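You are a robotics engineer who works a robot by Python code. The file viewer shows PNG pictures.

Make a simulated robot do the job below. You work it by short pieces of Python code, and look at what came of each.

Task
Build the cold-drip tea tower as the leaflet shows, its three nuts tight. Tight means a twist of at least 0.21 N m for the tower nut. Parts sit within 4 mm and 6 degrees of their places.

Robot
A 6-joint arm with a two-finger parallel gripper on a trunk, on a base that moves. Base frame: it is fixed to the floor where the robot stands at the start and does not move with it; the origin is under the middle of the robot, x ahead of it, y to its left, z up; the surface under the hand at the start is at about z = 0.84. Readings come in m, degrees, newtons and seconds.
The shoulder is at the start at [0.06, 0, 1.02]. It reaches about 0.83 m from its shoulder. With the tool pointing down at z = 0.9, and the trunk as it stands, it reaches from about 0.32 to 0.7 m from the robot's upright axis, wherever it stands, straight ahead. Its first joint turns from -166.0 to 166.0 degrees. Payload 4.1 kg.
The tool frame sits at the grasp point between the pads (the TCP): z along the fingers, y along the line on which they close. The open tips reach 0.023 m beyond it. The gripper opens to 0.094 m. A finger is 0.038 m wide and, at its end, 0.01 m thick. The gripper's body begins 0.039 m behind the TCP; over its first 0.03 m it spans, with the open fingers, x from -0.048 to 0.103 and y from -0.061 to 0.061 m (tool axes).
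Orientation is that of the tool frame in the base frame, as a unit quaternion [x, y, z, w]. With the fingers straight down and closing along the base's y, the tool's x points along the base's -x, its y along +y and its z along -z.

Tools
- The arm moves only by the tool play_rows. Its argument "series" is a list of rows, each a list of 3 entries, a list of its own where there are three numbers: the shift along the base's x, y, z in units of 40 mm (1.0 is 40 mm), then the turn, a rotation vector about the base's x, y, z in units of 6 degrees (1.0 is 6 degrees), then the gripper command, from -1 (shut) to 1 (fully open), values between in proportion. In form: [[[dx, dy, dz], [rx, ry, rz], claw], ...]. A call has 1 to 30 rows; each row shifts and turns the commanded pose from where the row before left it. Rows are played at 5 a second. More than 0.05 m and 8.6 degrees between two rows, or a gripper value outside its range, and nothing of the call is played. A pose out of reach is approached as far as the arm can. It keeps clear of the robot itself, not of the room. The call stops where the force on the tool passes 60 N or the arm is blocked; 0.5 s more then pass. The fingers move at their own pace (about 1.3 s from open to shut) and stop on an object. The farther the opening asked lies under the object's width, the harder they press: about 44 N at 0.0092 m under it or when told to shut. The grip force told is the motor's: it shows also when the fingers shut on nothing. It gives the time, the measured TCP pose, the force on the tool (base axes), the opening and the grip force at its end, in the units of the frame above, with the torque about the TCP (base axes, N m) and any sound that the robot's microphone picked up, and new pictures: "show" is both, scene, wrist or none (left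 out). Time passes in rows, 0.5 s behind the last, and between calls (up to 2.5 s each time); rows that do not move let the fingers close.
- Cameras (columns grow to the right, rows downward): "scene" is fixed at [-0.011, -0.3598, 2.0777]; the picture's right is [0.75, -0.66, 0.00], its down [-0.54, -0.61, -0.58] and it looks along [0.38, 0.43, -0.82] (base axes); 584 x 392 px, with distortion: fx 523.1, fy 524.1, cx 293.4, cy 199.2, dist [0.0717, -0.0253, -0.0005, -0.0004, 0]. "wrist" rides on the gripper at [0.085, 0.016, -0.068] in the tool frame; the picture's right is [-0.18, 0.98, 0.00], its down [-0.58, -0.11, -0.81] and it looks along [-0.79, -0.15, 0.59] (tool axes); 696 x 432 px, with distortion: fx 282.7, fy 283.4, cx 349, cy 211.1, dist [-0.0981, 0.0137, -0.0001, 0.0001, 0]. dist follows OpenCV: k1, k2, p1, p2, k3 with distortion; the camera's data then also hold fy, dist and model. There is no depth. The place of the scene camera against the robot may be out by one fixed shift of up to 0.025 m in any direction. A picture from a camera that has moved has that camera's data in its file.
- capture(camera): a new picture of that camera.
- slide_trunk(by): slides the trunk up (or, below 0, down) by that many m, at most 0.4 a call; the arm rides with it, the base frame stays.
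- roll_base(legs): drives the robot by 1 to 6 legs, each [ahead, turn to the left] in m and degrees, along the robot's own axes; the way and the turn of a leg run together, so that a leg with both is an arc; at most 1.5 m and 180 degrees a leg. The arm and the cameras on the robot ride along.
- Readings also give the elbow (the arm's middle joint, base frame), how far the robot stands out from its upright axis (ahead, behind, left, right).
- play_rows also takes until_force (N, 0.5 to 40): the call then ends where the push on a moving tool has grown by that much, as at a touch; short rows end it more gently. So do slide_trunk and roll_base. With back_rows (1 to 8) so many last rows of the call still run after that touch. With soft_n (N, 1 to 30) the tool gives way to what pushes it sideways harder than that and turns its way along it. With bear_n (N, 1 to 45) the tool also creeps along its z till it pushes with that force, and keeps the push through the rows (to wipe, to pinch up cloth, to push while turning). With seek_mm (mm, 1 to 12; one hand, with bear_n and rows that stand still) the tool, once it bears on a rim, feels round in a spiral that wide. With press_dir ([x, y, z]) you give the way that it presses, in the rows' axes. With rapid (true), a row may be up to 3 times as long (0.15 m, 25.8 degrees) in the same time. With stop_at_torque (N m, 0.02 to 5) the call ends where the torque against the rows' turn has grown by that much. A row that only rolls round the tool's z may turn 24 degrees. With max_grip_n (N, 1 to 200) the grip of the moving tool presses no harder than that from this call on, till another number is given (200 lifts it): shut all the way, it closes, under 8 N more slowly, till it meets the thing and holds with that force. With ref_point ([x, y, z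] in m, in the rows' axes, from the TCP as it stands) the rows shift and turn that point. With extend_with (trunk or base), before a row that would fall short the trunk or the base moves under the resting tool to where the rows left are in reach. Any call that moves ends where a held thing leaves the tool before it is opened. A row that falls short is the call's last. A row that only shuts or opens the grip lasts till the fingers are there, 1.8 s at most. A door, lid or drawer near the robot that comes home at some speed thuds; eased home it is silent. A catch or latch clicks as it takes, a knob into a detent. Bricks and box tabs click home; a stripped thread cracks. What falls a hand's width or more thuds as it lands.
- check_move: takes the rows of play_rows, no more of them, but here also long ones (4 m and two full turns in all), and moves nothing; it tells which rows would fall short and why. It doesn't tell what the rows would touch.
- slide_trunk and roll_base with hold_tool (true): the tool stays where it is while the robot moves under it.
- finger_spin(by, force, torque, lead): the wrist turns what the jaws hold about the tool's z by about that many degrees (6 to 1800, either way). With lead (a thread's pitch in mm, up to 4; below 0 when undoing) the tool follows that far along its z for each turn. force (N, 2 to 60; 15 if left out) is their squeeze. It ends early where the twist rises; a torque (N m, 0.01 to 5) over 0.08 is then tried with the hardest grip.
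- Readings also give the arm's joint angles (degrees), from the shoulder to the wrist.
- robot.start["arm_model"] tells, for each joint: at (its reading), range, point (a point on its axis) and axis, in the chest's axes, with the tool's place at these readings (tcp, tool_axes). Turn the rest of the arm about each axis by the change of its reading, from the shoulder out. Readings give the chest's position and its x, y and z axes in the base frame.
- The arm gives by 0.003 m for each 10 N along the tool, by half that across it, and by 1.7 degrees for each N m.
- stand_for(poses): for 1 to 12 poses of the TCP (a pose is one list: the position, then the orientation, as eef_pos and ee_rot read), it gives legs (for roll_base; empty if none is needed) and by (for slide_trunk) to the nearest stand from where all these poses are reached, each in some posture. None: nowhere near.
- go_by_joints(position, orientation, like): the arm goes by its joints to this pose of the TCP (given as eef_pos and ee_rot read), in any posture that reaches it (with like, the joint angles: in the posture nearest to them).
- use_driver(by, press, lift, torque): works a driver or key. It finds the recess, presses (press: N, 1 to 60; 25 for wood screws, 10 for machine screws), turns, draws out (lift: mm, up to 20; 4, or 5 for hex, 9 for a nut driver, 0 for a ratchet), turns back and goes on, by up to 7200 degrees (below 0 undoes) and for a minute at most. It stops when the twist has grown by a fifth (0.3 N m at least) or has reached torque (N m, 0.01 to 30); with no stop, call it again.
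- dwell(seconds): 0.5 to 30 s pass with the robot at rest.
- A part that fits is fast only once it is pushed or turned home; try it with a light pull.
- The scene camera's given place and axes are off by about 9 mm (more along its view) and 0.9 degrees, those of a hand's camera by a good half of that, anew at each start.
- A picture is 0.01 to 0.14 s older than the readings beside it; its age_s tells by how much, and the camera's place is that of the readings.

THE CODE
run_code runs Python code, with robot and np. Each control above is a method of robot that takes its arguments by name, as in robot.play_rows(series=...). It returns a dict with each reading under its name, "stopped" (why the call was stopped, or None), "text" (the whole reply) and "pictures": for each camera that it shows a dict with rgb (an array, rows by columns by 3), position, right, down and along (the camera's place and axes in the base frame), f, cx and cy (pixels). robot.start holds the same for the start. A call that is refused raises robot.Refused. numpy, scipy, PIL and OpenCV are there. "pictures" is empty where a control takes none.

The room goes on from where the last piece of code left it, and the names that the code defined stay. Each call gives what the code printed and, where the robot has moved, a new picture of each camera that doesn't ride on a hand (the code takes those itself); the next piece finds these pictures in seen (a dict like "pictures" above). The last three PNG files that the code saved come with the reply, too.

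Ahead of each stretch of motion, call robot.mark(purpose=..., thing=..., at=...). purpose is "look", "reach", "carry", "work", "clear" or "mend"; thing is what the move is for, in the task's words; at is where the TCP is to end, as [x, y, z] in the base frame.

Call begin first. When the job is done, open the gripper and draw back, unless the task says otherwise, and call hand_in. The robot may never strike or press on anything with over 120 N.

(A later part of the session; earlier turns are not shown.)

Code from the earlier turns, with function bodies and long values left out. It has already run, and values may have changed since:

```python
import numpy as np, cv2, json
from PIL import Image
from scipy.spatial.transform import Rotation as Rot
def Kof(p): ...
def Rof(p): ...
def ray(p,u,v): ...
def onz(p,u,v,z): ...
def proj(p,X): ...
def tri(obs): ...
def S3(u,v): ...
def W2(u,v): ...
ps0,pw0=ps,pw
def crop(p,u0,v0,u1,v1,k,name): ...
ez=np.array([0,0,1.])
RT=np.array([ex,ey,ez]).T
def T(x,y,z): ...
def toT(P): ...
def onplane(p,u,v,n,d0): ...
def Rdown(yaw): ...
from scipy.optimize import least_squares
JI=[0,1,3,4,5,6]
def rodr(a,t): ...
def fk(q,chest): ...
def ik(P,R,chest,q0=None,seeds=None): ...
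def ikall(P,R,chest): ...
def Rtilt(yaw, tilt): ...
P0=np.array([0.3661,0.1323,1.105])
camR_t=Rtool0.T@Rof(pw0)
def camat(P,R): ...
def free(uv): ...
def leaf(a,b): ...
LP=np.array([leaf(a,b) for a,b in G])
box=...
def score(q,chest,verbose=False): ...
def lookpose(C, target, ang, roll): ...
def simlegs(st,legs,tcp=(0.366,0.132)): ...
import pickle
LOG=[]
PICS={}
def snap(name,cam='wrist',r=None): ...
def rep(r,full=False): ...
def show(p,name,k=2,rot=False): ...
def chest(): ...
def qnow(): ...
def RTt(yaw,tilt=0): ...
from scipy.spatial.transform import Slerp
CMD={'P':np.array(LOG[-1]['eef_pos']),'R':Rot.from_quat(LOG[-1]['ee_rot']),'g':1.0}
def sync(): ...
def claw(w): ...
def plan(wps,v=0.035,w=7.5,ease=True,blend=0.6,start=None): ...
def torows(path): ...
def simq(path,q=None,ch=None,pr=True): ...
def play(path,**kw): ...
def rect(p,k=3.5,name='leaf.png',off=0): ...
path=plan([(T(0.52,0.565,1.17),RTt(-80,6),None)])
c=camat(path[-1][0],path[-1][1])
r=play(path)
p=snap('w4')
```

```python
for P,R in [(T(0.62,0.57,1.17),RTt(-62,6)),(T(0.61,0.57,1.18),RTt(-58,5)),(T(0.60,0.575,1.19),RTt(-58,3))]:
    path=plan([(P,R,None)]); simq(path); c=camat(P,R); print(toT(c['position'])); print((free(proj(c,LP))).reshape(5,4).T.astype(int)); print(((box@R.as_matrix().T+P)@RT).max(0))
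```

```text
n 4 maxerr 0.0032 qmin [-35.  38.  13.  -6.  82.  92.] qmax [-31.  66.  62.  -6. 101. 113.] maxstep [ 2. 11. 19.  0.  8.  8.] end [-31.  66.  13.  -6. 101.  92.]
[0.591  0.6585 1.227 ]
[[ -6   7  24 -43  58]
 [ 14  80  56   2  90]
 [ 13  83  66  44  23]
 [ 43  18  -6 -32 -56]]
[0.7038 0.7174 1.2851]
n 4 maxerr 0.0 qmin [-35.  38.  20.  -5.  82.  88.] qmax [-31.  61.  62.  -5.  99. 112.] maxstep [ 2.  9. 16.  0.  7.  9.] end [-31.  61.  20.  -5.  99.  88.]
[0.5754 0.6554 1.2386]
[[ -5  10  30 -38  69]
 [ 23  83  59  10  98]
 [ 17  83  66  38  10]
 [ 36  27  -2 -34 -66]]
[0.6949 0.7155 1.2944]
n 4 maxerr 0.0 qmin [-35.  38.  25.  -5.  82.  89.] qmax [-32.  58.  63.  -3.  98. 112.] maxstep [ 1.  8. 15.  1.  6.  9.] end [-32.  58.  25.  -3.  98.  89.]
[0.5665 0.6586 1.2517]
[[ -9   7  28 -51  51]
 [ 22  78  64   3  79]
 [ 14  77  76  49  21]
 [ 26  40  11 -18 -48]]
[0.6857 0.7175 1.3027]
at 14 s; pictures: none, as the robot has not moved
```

```python
print([toT(onz(PICS['w3'],*W2(*a),0.84)) for a in [(1193,2),(1110,230)]])
P,R=T(0.605,0.556,1.175),RTt(-58,8)
path=plan([(P,R,None)],v=0.025); simq(path); print(((box@R.as_matrix().T+P)@RT).max(0))
robot.mark(purpose='look',thing='leaflet',at=list(P))
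r=play(path); p=snap('w5'); show(p,'w.png',2,True); rect(p); crop(dict(rgb=p['rgb'][::-1,::-1]),150,170,470,432,5,'a.png')
```

```text
[array([0.4705, 0.7469, 0.84  ]), array([0.6747, 0.7519, 0.84  ])]
n 5 maxerr 0.0 qmin [-35.  37.  37.  -8.  81.  89.] qmax [-31.  53.  64.  -6.  90. 113.] maxstep [1. 5. 9. 1. 3. 7.] end [-31.  53.  37.  -8.  90.  89.]
[0.6887 0.7058 1.2916]
t 15.4 stop: None | P [0.6077 0.5567 1.1735] z [ 0.0745 -0.1151 -0.9906] x [-0.5218  0.842  -0.1371] | F [ 0.1 -0.3 -1.1] M [ 0.01 -0.01  0.02] | w 0.094 g 0.0 | q [-31.2, 53.7, 0.0, 35.0, -7.8, 91.1, 88.8]
    {"joints allow a turn about the tool's z of": [80.0, -260.0]}
    err mm [ 2.7  0.7 -1.5] deg [ 0.18 -0.07 -0.19]
at 15 s; pictures: scene, w.png, leaf.png, a.png
```

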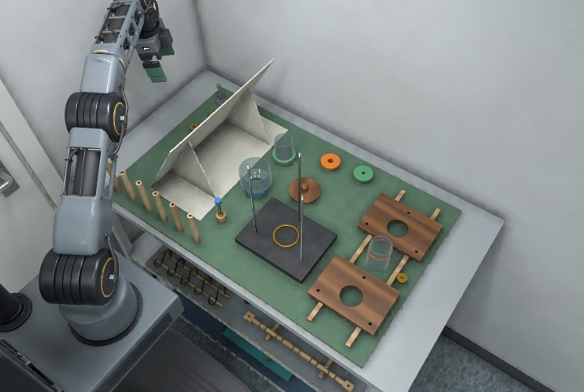

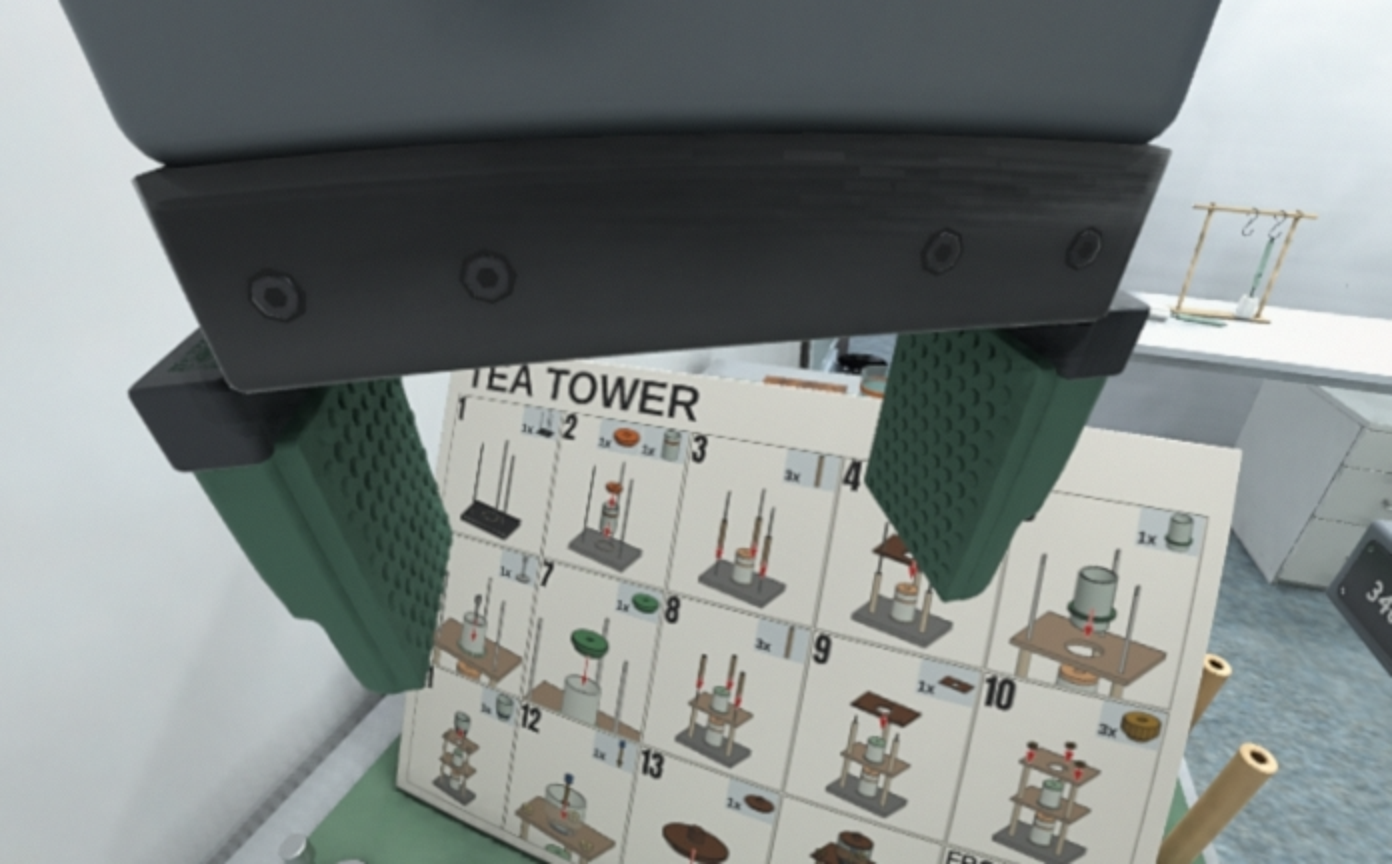

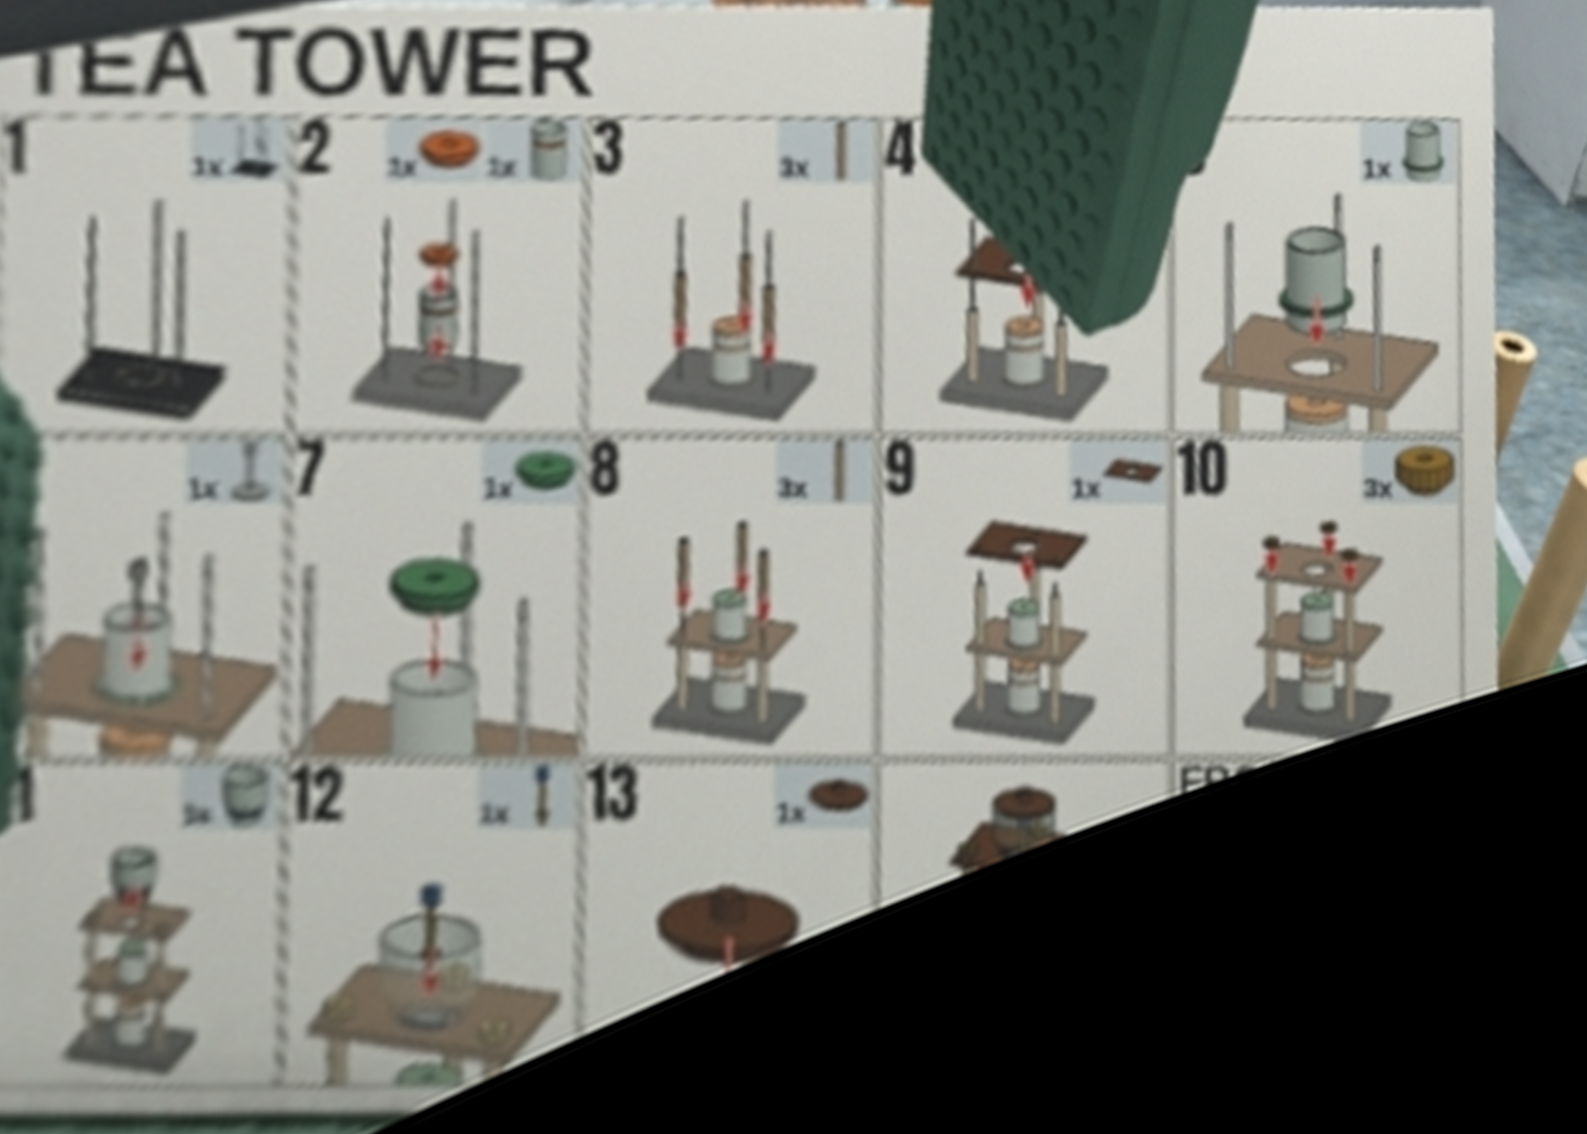

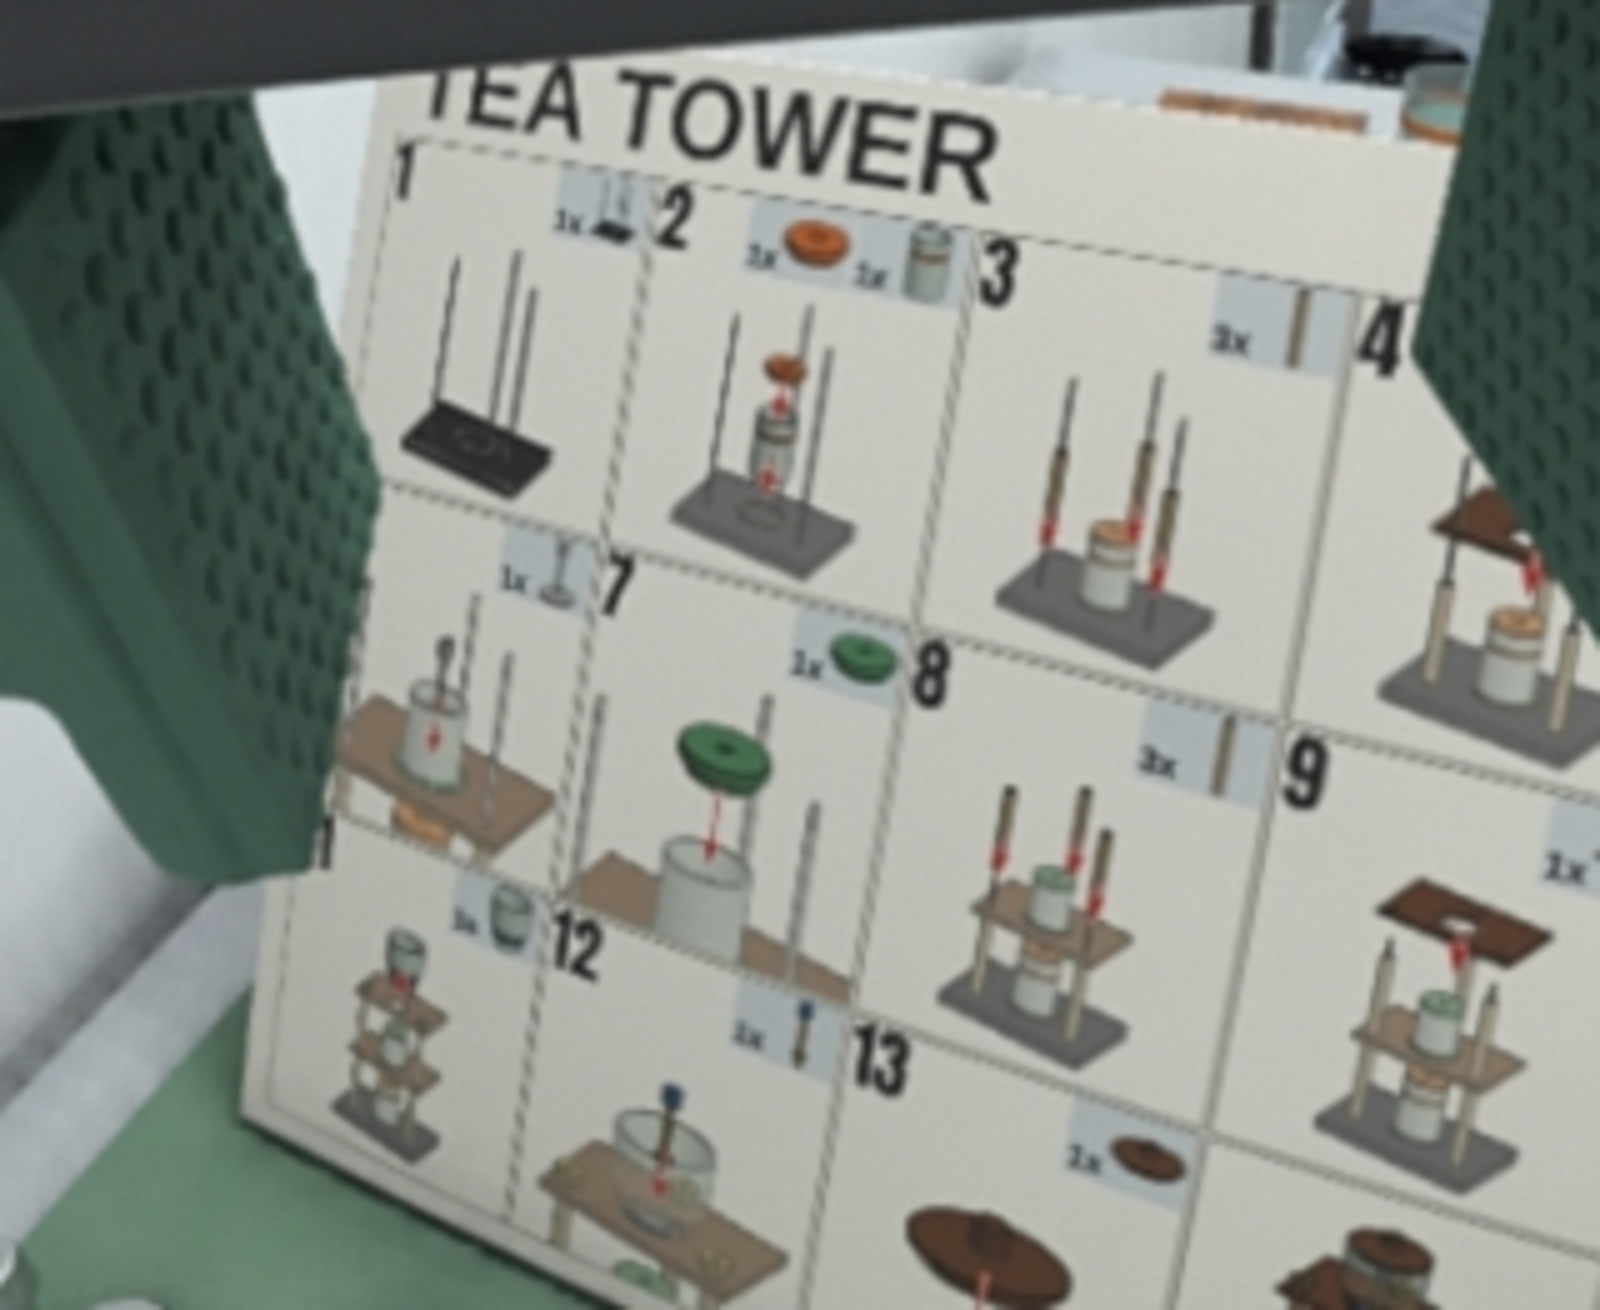

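```python
for k,p in PICS.items():
    if k[0]=='w':
        R=Rot.from_quat(p['rot']); print(k,R.inv().apply(p['position']-p['eef']),np.degrees(Rot.from_matrix((R.as_matrix()@camR_t).T@Rof(p)).as_rotvec()),p['age_s'])
def RW(u,v): return W2(1391-u,863-v)
OBS={'w0':{k:W2(*v) for k,v in dict(s1C=(556,152),s1A=(368,247),s1B=(547,312),s2C=(724,399),s2B=(691,472),green=(873,456),bBR=(745,322),matFR=(229,133),tFR=(127,182),fA=(728,163),fC=(1008,60),fB=(892,254)).items()},
'w1':{k:W2(*v) for k,v in dict(s1C=(587,61),s1A=(429,148),s1B=(574,209),s2C=(721,297),s2B=(692,376),green=(853,360),nut3=(543,280),matFR=(319,49),tFR=(224,96),matBR=(650,432),fA=(722,72),fB=(857,151),tA=(737,370),tB=(953,451),tC=(1164,252),lTF=(1311,501),bBR=(737,219)).items()},
'w3':{k:W2(*v) for k,v in dict(s1C=(184,160),s1A=(70,200),s1B=(207,264),orange=(570,397),nut1=(943,259),nut2=(924,320),sp6=(500,1),lTN=(667,222),lBN=(625,16),fA=(296,185),fC=(448,145),tA=(93,462),tC=(291,437),valve=(555,139)).items()},
'w2':{k:W2(*v) for k,v in dict(sp6=(138,343),sp5=(207,373),sp4=(273,400),lTN=(149,532),lTF=(144,617),orange=(58,398)).items()},
'w4':{k:RW(*v) for k,v in dict(sp1=(1031,790),sp2=(977,680),sp3=(935,596),lTN=(867,355),lTF=(129,380)).items()},
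'w5':{k:RW(*v) for k,v in dict(sp1=(1258,757),sp2=(1216,665),lTN=(1241,449)).items()},
's2':{k:S3(*v) for k,v in dict(sp1=(320,486),sp2=(368,517),sp3=(417,548),sp4=(466,580),sp5=(517,613),sp6=(570,648),s1C=(954,871),s1A=(1111,971),s1B=(1092,832),s2C=(1100,671),s2B=(1225,638),green=(1090,519),orange=(991,482),nut3=(1206,831),nut1=(582,380),matFR=(1087,1103),matBR=(1385,633),fA=(907,781),fB=(898,661),fC=(768,696),tA=(906,588),tB=(898,461),tC=(744,496),lTF=(823,176),lTN=(512,456),lBN=(601,660),valve=(654,600),bBR=(1011,706)).items()}}
CAL={'w':np.zeros(6),'s':np.zeros(6)}
def cam(k,cal=None,dp=None):
    p=PICS[k] if isinstance(k,str) else k; cal=cal or CAL
    d={a:p[a] for a in('f','fy','cx','cy','dist','rgb') if a in p}
    R=Rof(p); c=cal['w' if p['f']<400 else 's']
    Rn=R@Rot.from_rotvec(c[3:]).as_matrix(); pos=np.array(p['position'])+R@c[:3]
    if dp is not None: Rn=Rot.from_rotvec(dp[3:]).as_matrix()@Rn; pos=pos+dp[:3]
    d.update(position=pos,right=Rn[:,0],down=Rn[:,1],along=Rn[:,2]); return d
def BA(OBS):
    names=sorted({n for o in OBS.values() for n in o if sum(n in oo for oo in OBS.values())>1})
    X0=np.array([tri([(cam(k),*o[n]) for k,o in OBS.items() if n in o])[0] for n in names])
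    def f(x,det=False):
        cal={'w':x[:6],'s':x[6:12]}; X=x[12:].reshape(-1,3); out=[];D={}
        for k,o in OBS.items():
            ns=[n for n in o if n in names]; e=proj(cam(k,cal),X[[names.index(n) for n in ns]])-np.array([o[n] for n in ns]); out.append(e.ravel()/0.4); D[k]=dict(zip(ns,np.linalg.norm(e,axis=1).round(1).tolist()))
        out+= [x[:3]/0.004,x[3:6]/0.007,x[6:9]/0.015,x[9:12]/0.012]
        return D if det else np.concatenate(out)
    s=least_squares(f,np.r_[CAL['w'],CAL['s'],X0.ravel()],loss='soft_l1',f_scale=1.5,x_scale=0.001)
    CAL['w'],CAL['s']=s.x[:6].copy(),s.x[6:12].copy(); C=np.sqrt(np.diag(np.linalg.inv(s.jac.T@s.jac)))
    print('w',s.x[:3]*1000,np.degrees(s.x[3:6]),'sd',C[:3]*1000,np.degrees(C[3:6])); print('s',s.x[6:9]*1000,np.degrees(s.x[9:12]))
    for k,v in f(s.x,True).items(): print(k,v)
    return {n:toT(X) for n,X in zip(names,s.x[12:].reshape(-1,3))}
PT=BA(OBS)
for n,v in PT.items(): print(n,v)
```

```text
w0 [ 0.0853  0.0159 -0.0663] [0. 0. 0.] 0.046
w1 [ 0.0844  0.0173 -0.0683] [-0.0183  0.0342  0.0017] 0.046
w2 [ 0.0848  0.0151 -0.0678] [-0.1852 -0.0456  0.0914] 0.043
w3 [ 0.0841  0.0177 -0.0671] [-0.0775  0.0264  0.1775] 0.03
w4 [ 0.0862  0.0158 -0.0668] [-0.0087  0.1907 -0.0036] 0.031
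w5 [ 0.086   0.0159 -0.0677] [-0.1192  0.115  -0.1715] 0.027
w [  5.0362  50.5039 -19.505 ] [ 0.0498 -0.8958 -0.2277] sd [ 1.2324 12.1742  8.5319] [0.0989 0.0619 0.0519]
s [  5.7235 -45.3272 -29.5926] [0.0546 0.2848 0.6308]
w0 {'s1C': 0.4, 's1A': 0.6, 's1B': 0.4, 's2C': 0.3, 's2B': 0.4, 'green': 0.2, 'bBR': 0.3, 'matFR': 0.3, 'tFR': 0.1, 'fA': 1.3, 'fC': 0.3, 'fB': 0.1}
w1 {'s1C': 0.4, 's1A': 0.4, 's1B': 0.6, 's2C': 0.4, 's2B': 0.3, 'green': 0.2, 'nut3': 0.3, 'matFR': 0.4, 'tFR': 0.2, 'matBR': 0.1, 'fA': 0.3, 'fB': 0.3, 'tA': 0.5, 'tB': 0.0, 'tC': 0.3, 'lTF': 0.2, 'bBR': 0.6}
w3 {'s1C': 0.2, 's1A': 0.4, 's1B': 0.3, 'orange': 0.1, 'nut1': 0.1, 'sp6': 0.1, 'lTN': 0.5, 'lBN': 0.3, 'fA': 0.7, 'fC': 0.7, 'tA': 0.8, 'tC': 0.4, 'valve': 0.3}
w2 {'sp6': 0.1, 'sp5': 0.0, 'sp4': 0.1, 'lTN': 1.0, 'lTF': 0.3, 'orange': 0.3}
w4 {'sp1': 109.3, 'sp2': 33.2, 'sp3': 0.3, 'lTN': 0.5, 'lTF': 0.2}
w5 {'sp1': 4.6, 'sp2': 90.5, 'lTN': 3.5}
s2 {'sp1': 39.4, 'sp2': 24.7, 'sp3': 11.6, 'sp4': 0.1, 'sp5': 0.1, 'sp6': 0.1, 's1C': 0.1, 's1A': 0.1, 's1B': 0.1, 's2C': 0.2, 's2B': 0.3, 'green': 0.1, 'orange': 0.3, 'nut3': 0.5, 'nut1': 0.1, 'matFR': 0.1, 'matBR': 0.1, 'fA': 1.0, 'fB': 0.2, 'fC': 0.2, 'tA': 0.4, 'tB': 0.1, 'tC': 0.3, 'lTF': 1.2, 'lTN': 2.2, 'lBN': 0.7, 'valve': 1.1, 'bBR': 0.3}
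bBR [ 0.5963 -0.0138  0.9211]
fA [0.4765 0.0215 0.9252]
fB [0.5749 0.0959 0.9239]
fC [0.4779 0.171  0.9246]
green [0.825  0.0383 0.9145]
lBN [0.4289 0.3311 0.9025]
lTF [0.8463 0.3713 1.164 ]
lTN [0.4272 0.3752 1.1691]
matBR [ 0.8742 -0.2524  0.9011]
matFR [ 0.3354 -0.247   0.901 ]
nut1 [0.6839 0.5732 0.9087]
nut3 [ 0.5855 -0.2149  0.9174]
orange [0.8082 0.1432 0.917 ]
s1A [ 0.4287 -0.2115  0.9258]
s1B [ 0.5259 -0.1371  0.9262]
s1C [ 0.4296 -0.0612  0.9262]
s2B [ 0.7683 -0.1374  0.9227]
s2C [ 0.6722 -0.0612  0.9222]
sp1 [0.414  0.4643 1.0794]
sp2 [0.4115 0.4715 1.0341]
sp3 [0.3863 0.4317 1.048 ]
sp4 [0.3781 0.4151 1.0232]
sp5 [0.3762 0.3538 1.0249]
sp6 [0.3747 0.2935 1.0246]
tA [0.4781 0.023  1.2074]
tB [0.573  0.0964 1.2073]
tC [0.4799 0.1726 1.2065]
tFR [ 0.3197 -0.3613  0.8897]
valve [0.4641 0.2822 0.995 ]
at 15 s; pictures: none, as the robot has not moved
```

```python
CAL={'w':np.zeros(6),'s':np.zeros(6)}
for k in('w4','w5'):
    uv=proj(cam(k),[T(0.355,0.607-0.061*i,0.965) for i in range(6)]); print(k,(np.array([1391,863])-(uv*2+.5)).round(0).tolist())
```

```text
w4 [[1158.0, 974.0], [1075.0, 811.0], [1014.0, 695.0], [968.0, 609.0], [933.0, 544.0], [904.0, 493.0]]
w5 [[4754.0, 4988.0], [1621.0, 1280.0], [1369.0, 931.0], [1292.0, 784.0], [1243.0, 685.0], [1206.0, 611.0]]
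at 15 s; pictures: none, as the robot has not moved
```

```python
OBS['w4']={k:RW(*v) for k,v in dict(sp2=(1031,790),sp3=(977,680),sp4=(935,596),lTN=(867,355),lTF=(129,380)).items()}
OBS['w5']={k:RW(*v) for k,v in dict(sp4=(1258,757),sp5=(1216,665),lTN=(1241,449)).items()}
PT=BA(OBS)
for n,v in PT.items(): print(n,v)
```

```text
w [-0.2223  7.0831  9.2867] [ 0.0754 -0.8125 -0.1638] sd [0.7035 3.9182 2.6663] [0.0945 0.0595 0.0436]
s [ 14.4261 -10.1244   3.3708] [ 0.0979 -0.0871  0.6272]
w0 {'s1C': 0.4, 's1A': 0.6, 's1B': 0.4, 's2C': 0.3, 's2B': 0.4, 'green': 0.3, 'bBR': 0.2, 'matFR': 0.1, 'tFR': 0.2, 'fA': 1.2, 'fC': 0.3, 'fB': 0.2}
w1 {'s1C': 0.2, 's1A': 0.3, 's1B': 0.6, 's2C': 0.3, 's2B': 0.3, 'green': 0.2, 'nut3': 0.3, 'matFR': 0.2, 'tFR': 0.2, 'matBR': 0.1, 'fA': 0.2, 'fB': 0.3, 'tA': 0.3, 'tB': 0.0, 'tC': 0.2, 'lTF': 0.3, 'bBR': 0.5}
w3 {'s1C': 0.6, 's1A': 0.7, 's1B': 0.3, 'orange': 0.1, 'nut1': 0.2, 'sp6': 0.2, 'lTN': 0.5, 'lBN': 0.0, 'fA': 1.1, 'fC': 1.2, 'tA': 0.6, 'tC': 0.3, 'valve': 0.2}
w2 {'sp6': 0.2, 'sp5': 0.1, 'sp4': 0.6, 'lTN': 1.0, 'lTF': 0.7, 'orange': 0.2}
w4 {'sp2': 0.0, 'sp3': 0.1, 'sp4': 0.5, 'lTN': 1.2, 'lTF': 0.1}
w5 {'sp4': 0.6, 'sp5': 0.1, 'lTN': 0.7}
s2 {'sp2': 0.0, 'sp3': 0.2, 'sp4': 0.2, 'sp5': 0.1, 'sp6': 0.7, 's1C': 0.3, 's1A': 0.1, 's1B': 0.1, 's2C': 0.2, 's2B': 0.3, 'green': 0.2, 'orange': 0.2, 'nut3': 0.5, 'nut1': 0.4, 'matFR': 0.1, 'matBR': 0.1, 'fA': 0.9, 'fB': 0.2, 'fC': 0.3, 'tA': 0.3, 'tB': 0.1, 'tC': 0.2, 'lTF': 0.6, 'lTN': 0.9, 'lBN': 0.1, 'valve': 0.6, 'bBR': 0.3}
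bBR [ 0.592  -0.0169  0.869 ]
fA [0.4726 0.0183 0.8725]
fB [0.57   0.0928 0.8727]
fC [0.4736 0.1679 0.8727]
green [0.8203 0.0355 0.863 ]
lBN [0.4242 0.328  0.8538]
lTF [0.8427 0.3684 1.1123]
lTN [0.4238 0.3709 1.1172]
matBR [ 0.8709 -0.2554  0.8482]
matFR [ 0.3314 -0.2516  0.8467]
nut1 [0.6717 0.5658 0.8676]
nut3 [ 0.5823 -0.2188  0.8635]
orange [0.8029 0.1408 0.8662]
s1A [ 0.4251 -0.2159  0.8719]
s1B [ 0.5224 -0.1409  0.8729]
s1C [ 0.4258 -0.0647  0.8731]
s2B [ 0.7645 -0.1406  0.8702]
s2C [ 0.6682 -0.0643  0.8699]
sp2 [0.3716 0.5296 0.9767]
sp3 [0.3712 0.4704 0.9758]
sp4 [0.3707 0.4101 0.9762]
sp5 [0.3696 0.3502 0.9763]
sp6 [0.3707 0.2902 0.9744]
tA [0.4746 0.0192 1.1547]
tB [0.5704 0.0931 1.1544]
tC [0.4758 0.1692 1.1545]
tFR [ 0.3156 -0.3636  0.8376]
valve [0.4592 0.2795 0.9461]
at 15 s; pictures: none, as the robot has not moved
```

```python
ws=[k for k in PICS if k[0]=='w']
camP_t=np.mean([Rot.from_quat(PICS[k]['rot']).inv().apply(PICS[k]['position']-PICS[k]['eef']) for k in ws],0)
camR_t=Rot.from_matrix([Rot.from_quat(PICS[k]['rot']).as_matrix().T@Rof(PICS[k]) for k in ws]).mean().as_matrix(); print(camP_t,camR_t)
def toolcam(cal=None):
    return cam(camat(np.zeros(3),np.eye(3)),cal)
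for cal in ({'w':np.zeros(6)},CAL):
    c=toolcam(cal); print(c['position'])
    for n,a,y in [('R tip near',(970,178),.047),('R tip far',(941,325),.047),('R base near',(1093,417),.047),('R far',(990,488),.047),('L tip near',(449,264),-.047),('L tip far',(527,381),-.047),('L far',(495,530),-.047),('L base near',(352,490),-.047)]:
        print(n,onplane(c,*W2(*a),np.array([0,1,0]),y)*1000)
    for a in [(290,547),(1160,473)]: print('rail',onplane(c,*W2(*a),ez,-0.039)*1000)
avg=np.mean([PICS[k]['rgb'].astype(float) for k in('w0','w1','w2','w3')],0)
g=(255*(PICS['w2']['rgb']/255.)**0.6).astype(np.uint8)
crop(dict(rgb=g),110,110,290,300,7,'a.png'); crop(dict(rgb=g),450,70,650,280,6,'b.png')
crop(PICS['s3'],60,25,190,160,10,'s.png')
```

```text
[ 0.0851  0.0163 -0.0673] [[-0.1836 -0.5808 -0.7931]
 [ 0.983  -0.1085 -0.1481]
 [-0.     -0.8068  0.5908]]
[ 0.0851  0.0163 -0.0673]
R tip near [36.3794 47.      7.2361]
R tip far [ 6.5357 47.      7.3185]
R base near [ 35.7665  47.     -35.2571]
R far [  3.2775  47.     -25.1005]
L tip near [ 24.1164 -47.      25.168 ]
L tip far [-14.374  -47.      25.9809]
L far [-15.1182 -47.     -15.2359]
L base near [ 25.117  -47.     -27.9431]
rail [ 29.7286 -48.9302 -39.    ]
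rail [ 29.4566  54.9911 -39.    ]
[ 0.0737  0.0139 -0.0676]
R tip near [18.9252 47.     16.6538]
R tip far [-15.4497  47.      17.699 ]
R base near [ 18.8778  47.     -31.5555]
R far [-18.3177  47.     -19.5292]
L tip near [ 17.2184 -47.      18.9403]
L tip far [-18.4053 -47.      19.3051]
L far [-19.823  -47.     -18.8886]
L base near [ 17.5138 -47.     -30.6592]
rail [ 17.6047 -53.8297 -39.    ]
rail [ 18.409   51.3364 -39.    ]
at 15 s; pictures: a.png, b.png, s.png
```

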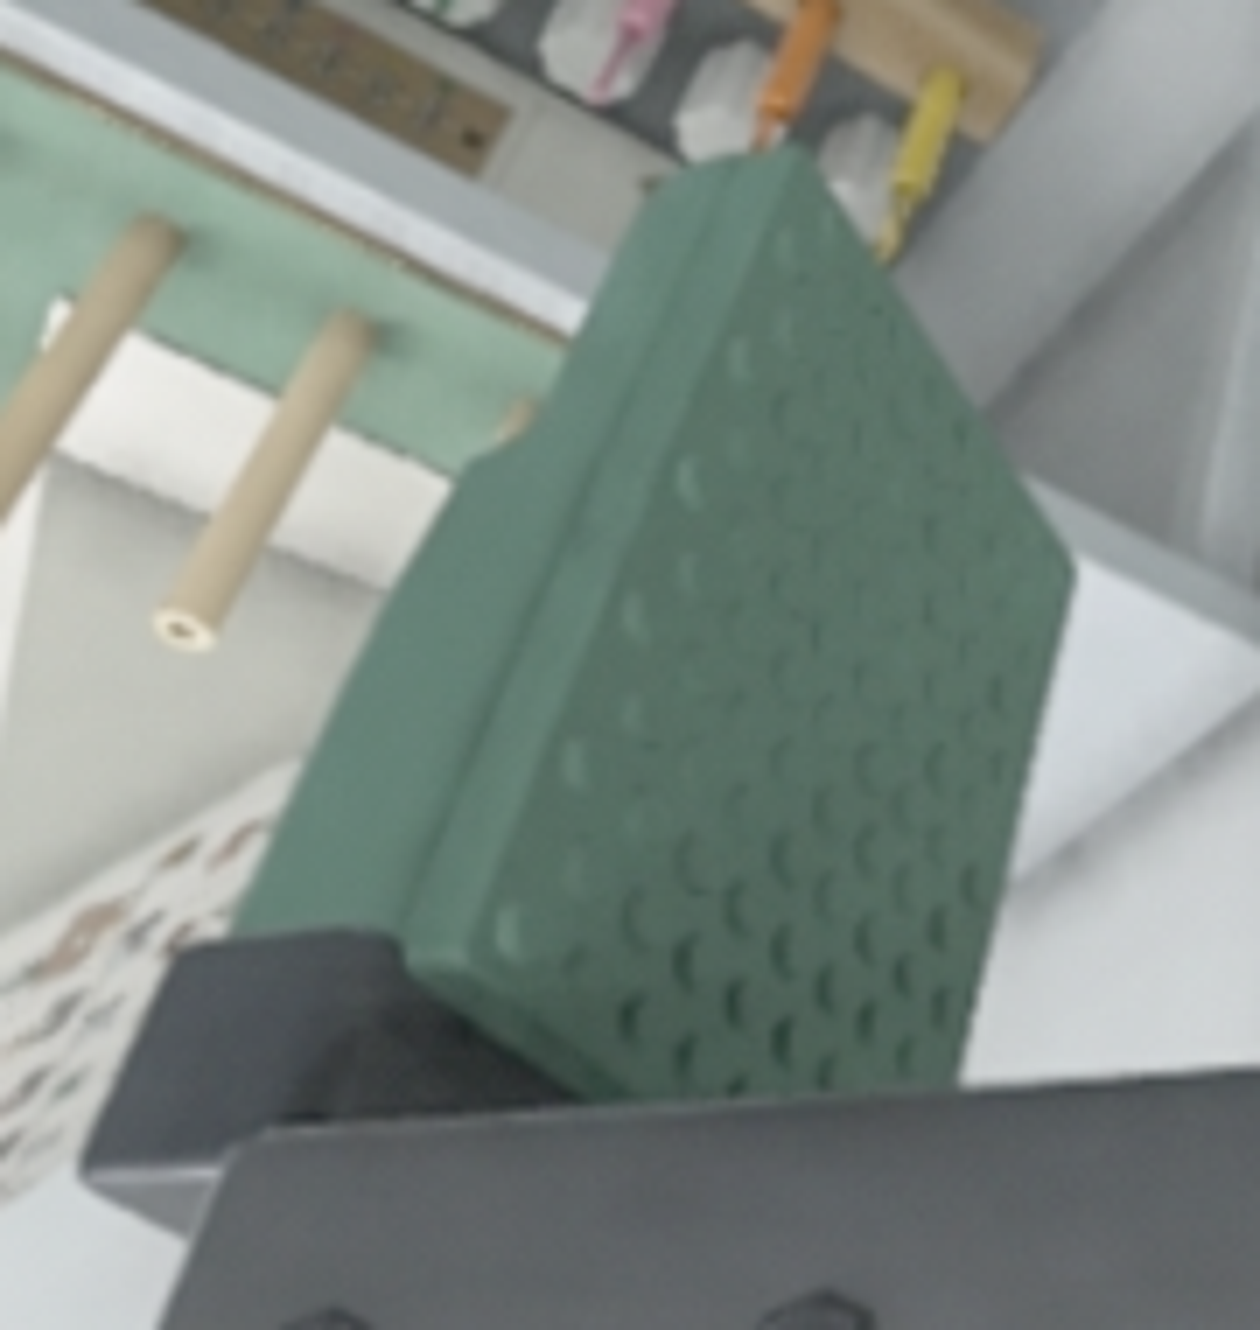

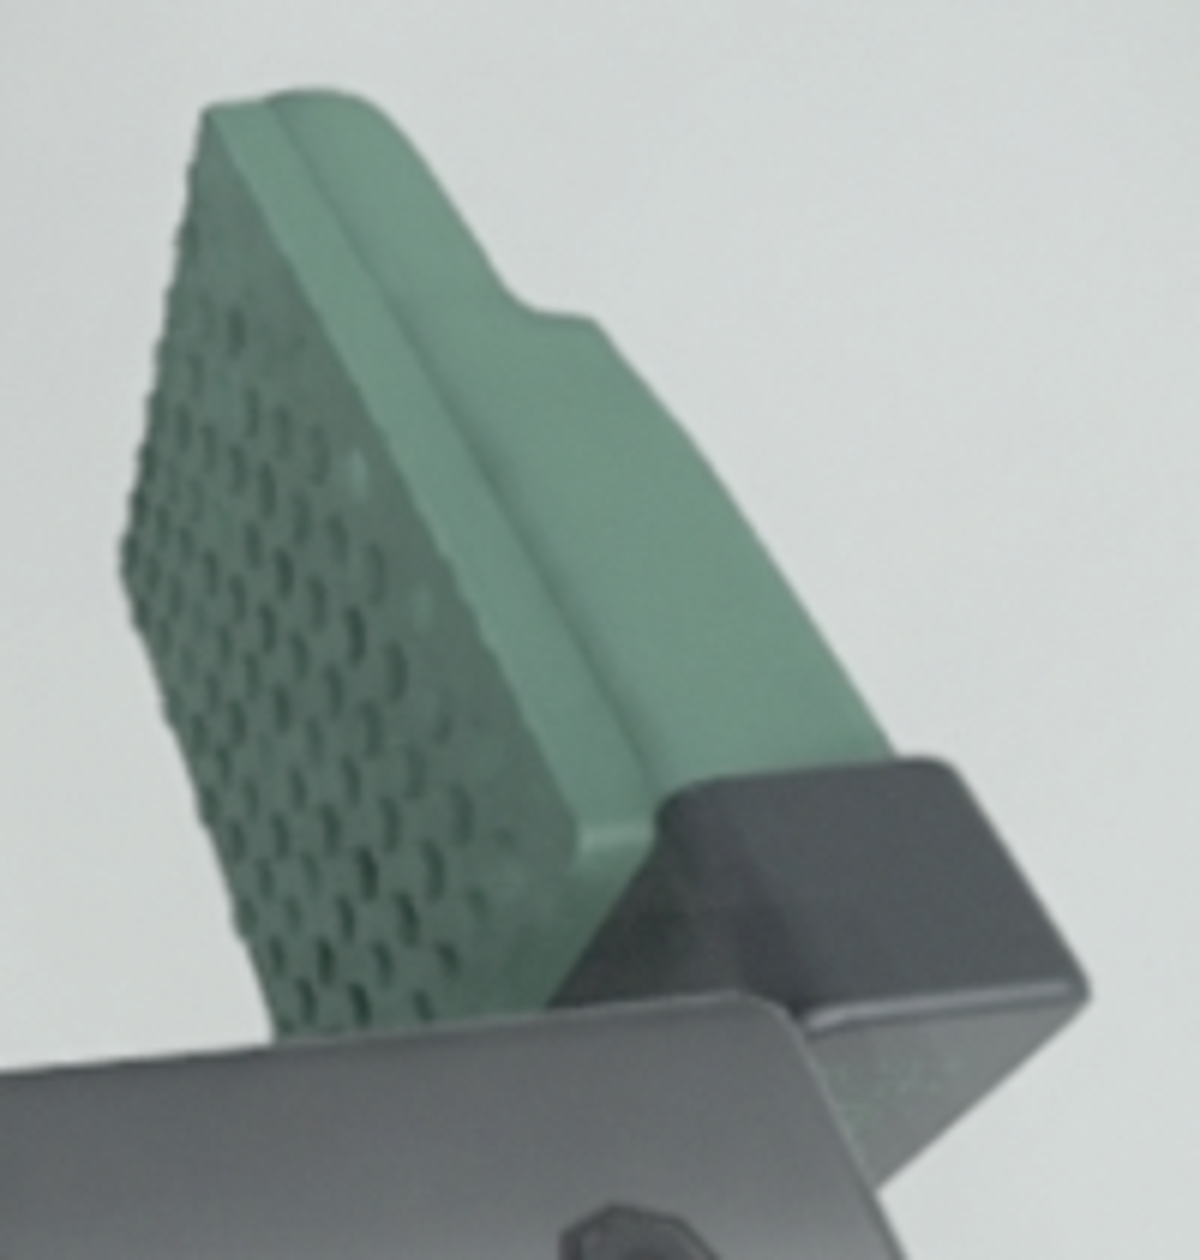

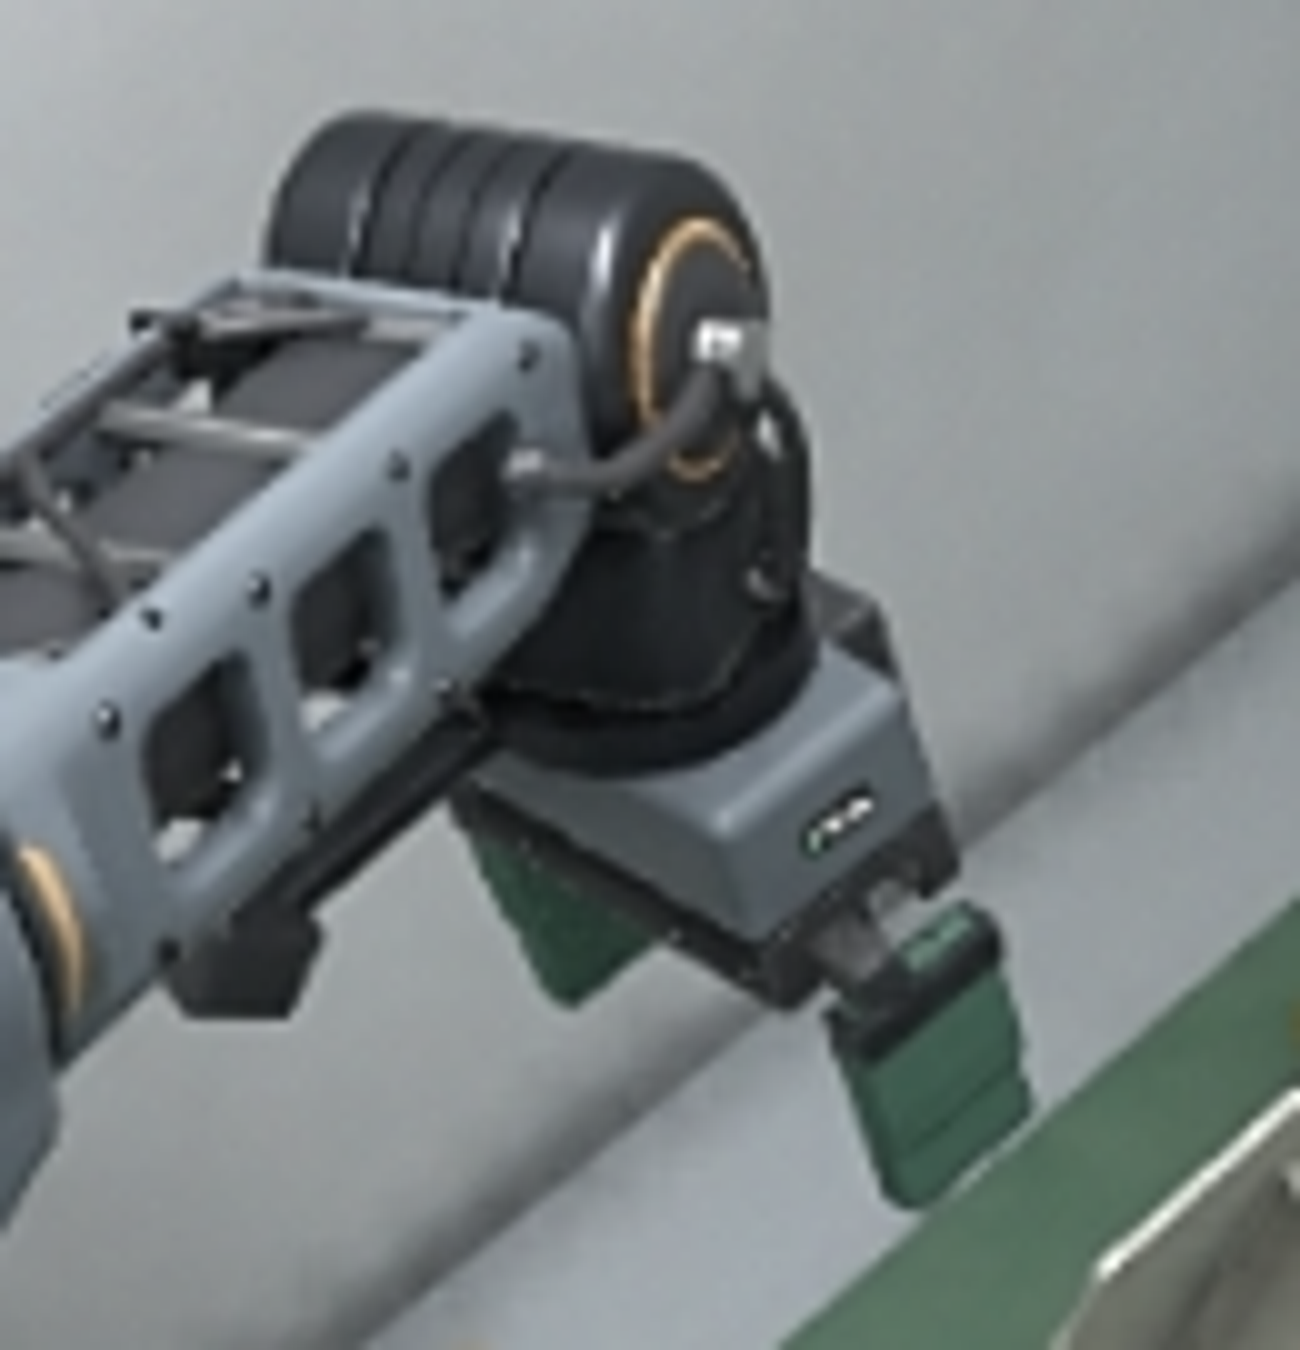

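```python
from scipy.ndimage import map_coordinates
def fastproj(c,X):
    X=np.atleast_2d(X); Xc=(X-c['position'])@np.array([c['right'],c['down'],c['along']]).T
    x=Xc[:,0]/Xc[:,2];y=Xc[:,1]/Xc[:,2];k1,k2,p1,p2,k3=c['dist'];r2=x*x+y*y;d=1+k1*r2+k2*r2*r2
    return np.c_[c['f']*(x*d+2*p1*x*y+p2*(r2+2*x*x))+c['cx'],c['fy']*(y*d+p1*(r2+2*y*y)+2*p2*x*y)+c['cy']]
proj_cv=proj
def proj(c,X): return fastproj(c,np.array(X,float))
def toolpose(p):
    # mean of the two independent readings of the hand's pose
    R1=Rot.from_quat(p['rot']); R2=Rot.from_matrix(Rof(p)@camR_t.T); R=Rot.concatenate([R1,R2]).mean()
    return (p['eef']+p['position']-R2.apply(camP_t))/2,R
DP={}
def cam(k,cal=None,dp=None):
    p=PICS[k] if isinstance(k,str) else k; cal=cal or CAL
    d={a:p[a] for a in('f','fy','cx','cy','dist','rgb') if a in p}
    if p['f']<400 and 'eef' in p:
        if 'tp' not in p: P,R=toolpose(p); p['tp']=(P,R.as_matrix())
        P,Rt=p['tp']
        if dp is None and isinstance(k,str): dp=DP.get(k)
        if dp is not None: Rt=Rot.from_rotvec(dp[3:]).as_matrix()@Rt; P=P+dp[:3]
        R=Rt@camR_t; pos=P+Rt@camP_t; d['tool']=(P,Rt)
    else: R=Rof(p); pos=np.array(p['position'])
    c=cal['w' if p['f']<400 else 's']
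    Rn=R@Rot.from_rotvec(c[3:]).as_matrix(); pos=pos+R@c[:3]
    d.update(position=pos,right=Rn[:,0],down=Rn[:,1],along=Rn[:,2]); return d
FING=np.array([(483.75,87.4),(223.9,131.3),(469.6,162.1),(263.4,191.0),(545.6,211.25),(176.7,248.9),(495.75,242.9),(246.4,264.6),W2(1115,567),W2(308,613),W2(903,587),W2(450,610),W2(1258,685),W2(222,715)])
def fingres(cal,g):
    a,zt,zb,yp,z1,z2,xr,zbo,y1,y2,yr,zr=g
    X=np.array([(a,yp,zt),(a,-yp,zt),(-a,yp,zt),(-a,-yp,zt),(a,yp,zb),(a,-yp,zb),(-a,yp,z1),(-a,-yp,z2),(xr,y1,zbo),(xr,-y1,zbo),(xr,y2,zbo),(xr,-y2,zbo),(.024,yr,zr),(.024,-yr,zr)])
    e=(proj(toolcam(cal),X)-FING).ravel()/1.0
    return np.r_[e,(a-.0185)/.0007,(zt-.0222)/.001,(yp-.047)/.0007,(xr-.025)/.002]
G0=np.array([.0185,.022,-.027,.047,-.015,-.015,.025,-.047,.038,.02,.047,-.055])
def BA(OBS,pr=True):
    global G0
    names=sorted({n for o in OBS.values() for n in o if sum(n in oo for oo in OBS.values())>1})
    X0=np.array([tri([(cam(k),*o[n]) for k,o in OBS.items() if n in o])[0] for n in names]); wk=[k for k in OBS if k[0]=='w']; m=24+6*len(wk)
    def f(x,det=False):
        cal={'w':x[:6],'s':x[6:12]}; X=x[m:].reshape(-1,3); out=[fingres(cal,x[12:24])];D={}; dp=dict(zip(wk,x[24:m].reshape(-1,6)))
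        for k,o in OBS.items():
            ns=[n for n in o if n in names]; e=proj(cam(k,cal,dp.get(k)),X[[names.index(n) for n in ns]])-np.array([o[n] for n in ns]); out.append(e.ravel()/0.35); D[k]=dict(zip(ns,np.linalg.norm(e,axis=1).round(1).tolist()))
        for k in wk: out+=[dp[k][:3]/0.0005,dp[k][3:]/0.0012]
        out+= [x[:3]/0.008,x[3:6]/0.01,x[6:9]/0.015,x[9:12]/0.012]
        return D if det else np.concatenate(out)
    s=least_squares(f,np.r_[CAL['w'],CAL['s'],G0,np.concatenate([DP.get(k,np.zeros(6)) for k in wk]),X0.ravel()],loss='soft_l1',f_scale=1.5,x_scale=0.001)
    CAL['w'],CAL['s']=s.x[:6].copy(),s.x[6:12].copy(); G0=s.x[12:24]; DP.update(zip(wk,s.x[24:m].reshape(-1,6))); C=np.sqrt(np.diag(np.linalg.inv(s.jac.T@s.jac)))
    print('w',s.x[:3]*1000,np.degrees(s.x[3:6]),'sd',C[:3]*1000,np.degrees(C[3:6])); print('s',s.x[6:9]*1000,np.degrees(s.x[9:12])); print('fing',G0*1000,fingres(CAL,G0).round(1)); print('cam in tool',toolcam()['position'])
    if pr:
        for k,v in f(s.x,True).items(): print(k,v,(DP[k][:3]*1000).round(1) if k in DP else '',np.degrees(DP[k][3:]).round(2) if k in DP else '')
    return {n:toT(X) for n,X in zip(names,s.x[m:].reshape(-1,3))}
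PT=BA(OBS)
for n,v in PT.items(): print(n,v)
def zoomT(k,X,half,kz,name=None,curves=None,rot=None,gam=1.0):
    c=cam(k); u,v=proj(c,T(*X))[0]; u0,v0=int(round(u))-half,int(round(v))-half
    im=Image.fromarray((255*(c['rgb']/255.)**gam).astype(np.uint8)).crop((u0,v0,u0+2*half,v0+2*half)).resize((2*half*kz,2*half*kz),Image.BICUBIC); a=np.array(im)
    for cu in (curves or []):
        for x,y in (proj(c,cu@RT.T)-[u0,v0]+.5)*kz-.5:
            if abs(x)<1e4 and abs(y)<1e4: cv2.circle(a,(int(round(x)),int(round(y))),1,(255,0,0),-1)
    if (rot is None and k[0]=='w') or rot: a=a[::-1,::-1]
    if name: Image.fromarray(a).save(name)
    return a
def mosaic(ims,name,n=3):
    h=max(i.shape[0] for i in ims);w=max(i.shape[1] for i in ims); M=np.zeros((h*((len(ims)+n-1)//n),w*min(n,len(ims)),3),np.uint8)
    for j,i in enumerate(ims): M[j//n*h:j//n*h+i.shape[0],j%n*w:j%n*w+i.shape[1]]=i
    Image.fromarray(np.ascontiguousarray(M)).save(name)
mosaic([zoomT(k,(0.595,-0.14,0.89),40,7) for k in('w0','w1','w3','s2')]+[zoomT(k,(0.803,0.14,0.855),20,14) for k in('w3','s2')],'a.png')
```

```text
w [-0.6226  4.25   10.1666] [-0.1186 -0.8135 -0.0669] sd [0.1703 0.8885 1.0909] [0.122  0.0687 0.0672]
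s [16.2277 -2.9152 10.359 ] [ 0.3457 -0.2005  0.5958]
fing [ 17.976   22.2094 -28.7228  47.3481 -16.5329 -16.6936  24.9858 -47.7412  39.7911  21.7917  47.7249 -58.1303] [-0.7  0.8  0.5 -0.5 -0.2  2.   0.1 -0.9  0.1  0.4 -1.  -1.1  0.1 -0.  -0.6 -0.1 -0.   0.  -0.   0.1 -0.  -0.4  0.   0.2  0.3  0.9  0.5 -1.4 -0.7  0.   0.5
 -0. ]
cam in tool [ 0.0747  0.0137 -0.0648]
w0 {'s1C': 0.2, 's1A': 0.2, 's1B': 0.2, 's2C': 0.1, 's2B': 0.1, 'green': 0.2, 'bBR': 0.3, 'matFR': 0.2, 'tFR': 0.0, 'fA': 0.6, 'fC': 0.1, 'fB': 0.2} [ 0.1 -0.2  0.4] [-0.01 -0.05 -0.  ]
w1 {'s1C': 0.2, 's1A': 0.2, 's1B': 0.4, 's2C': 0.1, 's2B': 0.2, 'green': 0.0, 'nut3': 0.3, 'matFR': 0.3, 'tFR': 0.0, 'matBR': 0.0, 'fA': 0.1, 'fB': 0.3, 'tA': 0.2, 'tB': 0.1, 'tC': 0.1, 'lTF': 0.2, 'bBR': 0.4} [-0.1  0.2 -0.4] [-0.   -0.    0.01]
w3 {'s1C': 0.1, 's1A': 0.2, 's1B': 0.3, 'orange': 0.3, 'nut1': 0.2, 'sp6': 0.1, 'lTN': 0.3, 'lBN': 0.0, 'fA': 0.6, 'fC': 0.3, 'tA': 0.4, 'tC': 0.1, 'valve': 0.3} [-0.3  0.   0.1] [0.04 0.04 0.02]
w2 {'sp6': 0.1, 'sp5': 0.2, 'sp4': 0.6, 'lTN': 0.6, 'lTF': 0.4, 'orange': 0.3} [-0.   0.1  0.1] [-0.02 -0.08  0.  ]
w4 {'sp2': 0.0, 'sp3': 0.1, 'sp4': 0.4, 'lTN': 0.5, 'lTF': 0.2} [ 0.2  0.  -0.1] [ 0.01  0.04 -0.  ]
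w5 {'sp4': 0.1, 'sp5': 0.1, 'lTN': 0.2} [ 0.  -0.1 -0.1] [-0.    0.01  0.01]
s2 {'sp2': 0.1, 'sp3': 0.2, 'sp4': 0.2, 'sp5': 0.1, 'sp6': 0.4, 's1C': 0.4, 's1A': 0.1, 's1B': 0.1, 's2C': 0.1, 's2B': 0.3, 'green': 0.2, 'orange': 0.1, 'nut3': 0.5, 'nut1': 0.5, 'matFR': 0.0, 'matBR': 0.0, 'fA': 0.7, 'fB': 0.2, 'fC': 0.7, 'tA': 0.3, 'tB': 0.1, 'tC': 0.2, 'lTF': 0.3, 'lTN': 0.8, 'lBN': 0.1, 'valve': 0.8, 'bBR': 0.4}  
bBR [ 0.5893 -0.0164  0.8717]
fA [0.4722 0.0183 0.8718]
fB [0.5667 0.092  0.8766]
fC [0.4738 0.1675 0.872 ]
green [0.8146 0.0354 0.8672]
lBN [0.4234 0.3277 0.8531]
lTF [0.842  0.3679 1.1108]
lTN [0.4231 0.3701 1.1143]
matBR [ 0.8658 -0.253   0.8512]
matFR [ 0.3316 -0.2498  0.8467]
nut1 [0.6697 0.5647 0.8679]
nut3 [ 0.5803 -0.217   0.8644]
orange [0.8009 0.1415 0.866 ]
s1A [ 0.4246 -0.2144  0.8716]
s1B [ 0.5214 -0.1398  0.8731]
s1C [ 0.4255 -0.0642  0.8726]
s2B [ 0.7603 -0.139   0.8732]
s2C [ 0.6648 -0.0634  0.8727]
sp2 [0.3716 0.5291 0.9743]
sp3 [0.3711 0.4699 0.9736]
sp4 [0.371  0.41   0.9736]
sp5 [0.37   0.3504 0.9734]
sp6 [0.3698 0.29   0.9728]
tA [0.4729 0.0191 1.1524]
tB [0.5687 0.0927 1.1523]
tC [0.4744 0.1685 1.1522]
tFR [ 0.316  -0.3583  0.8399]
valve [0.4582 0.279  0.9444]
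at 15 s; pictures: a.png
```

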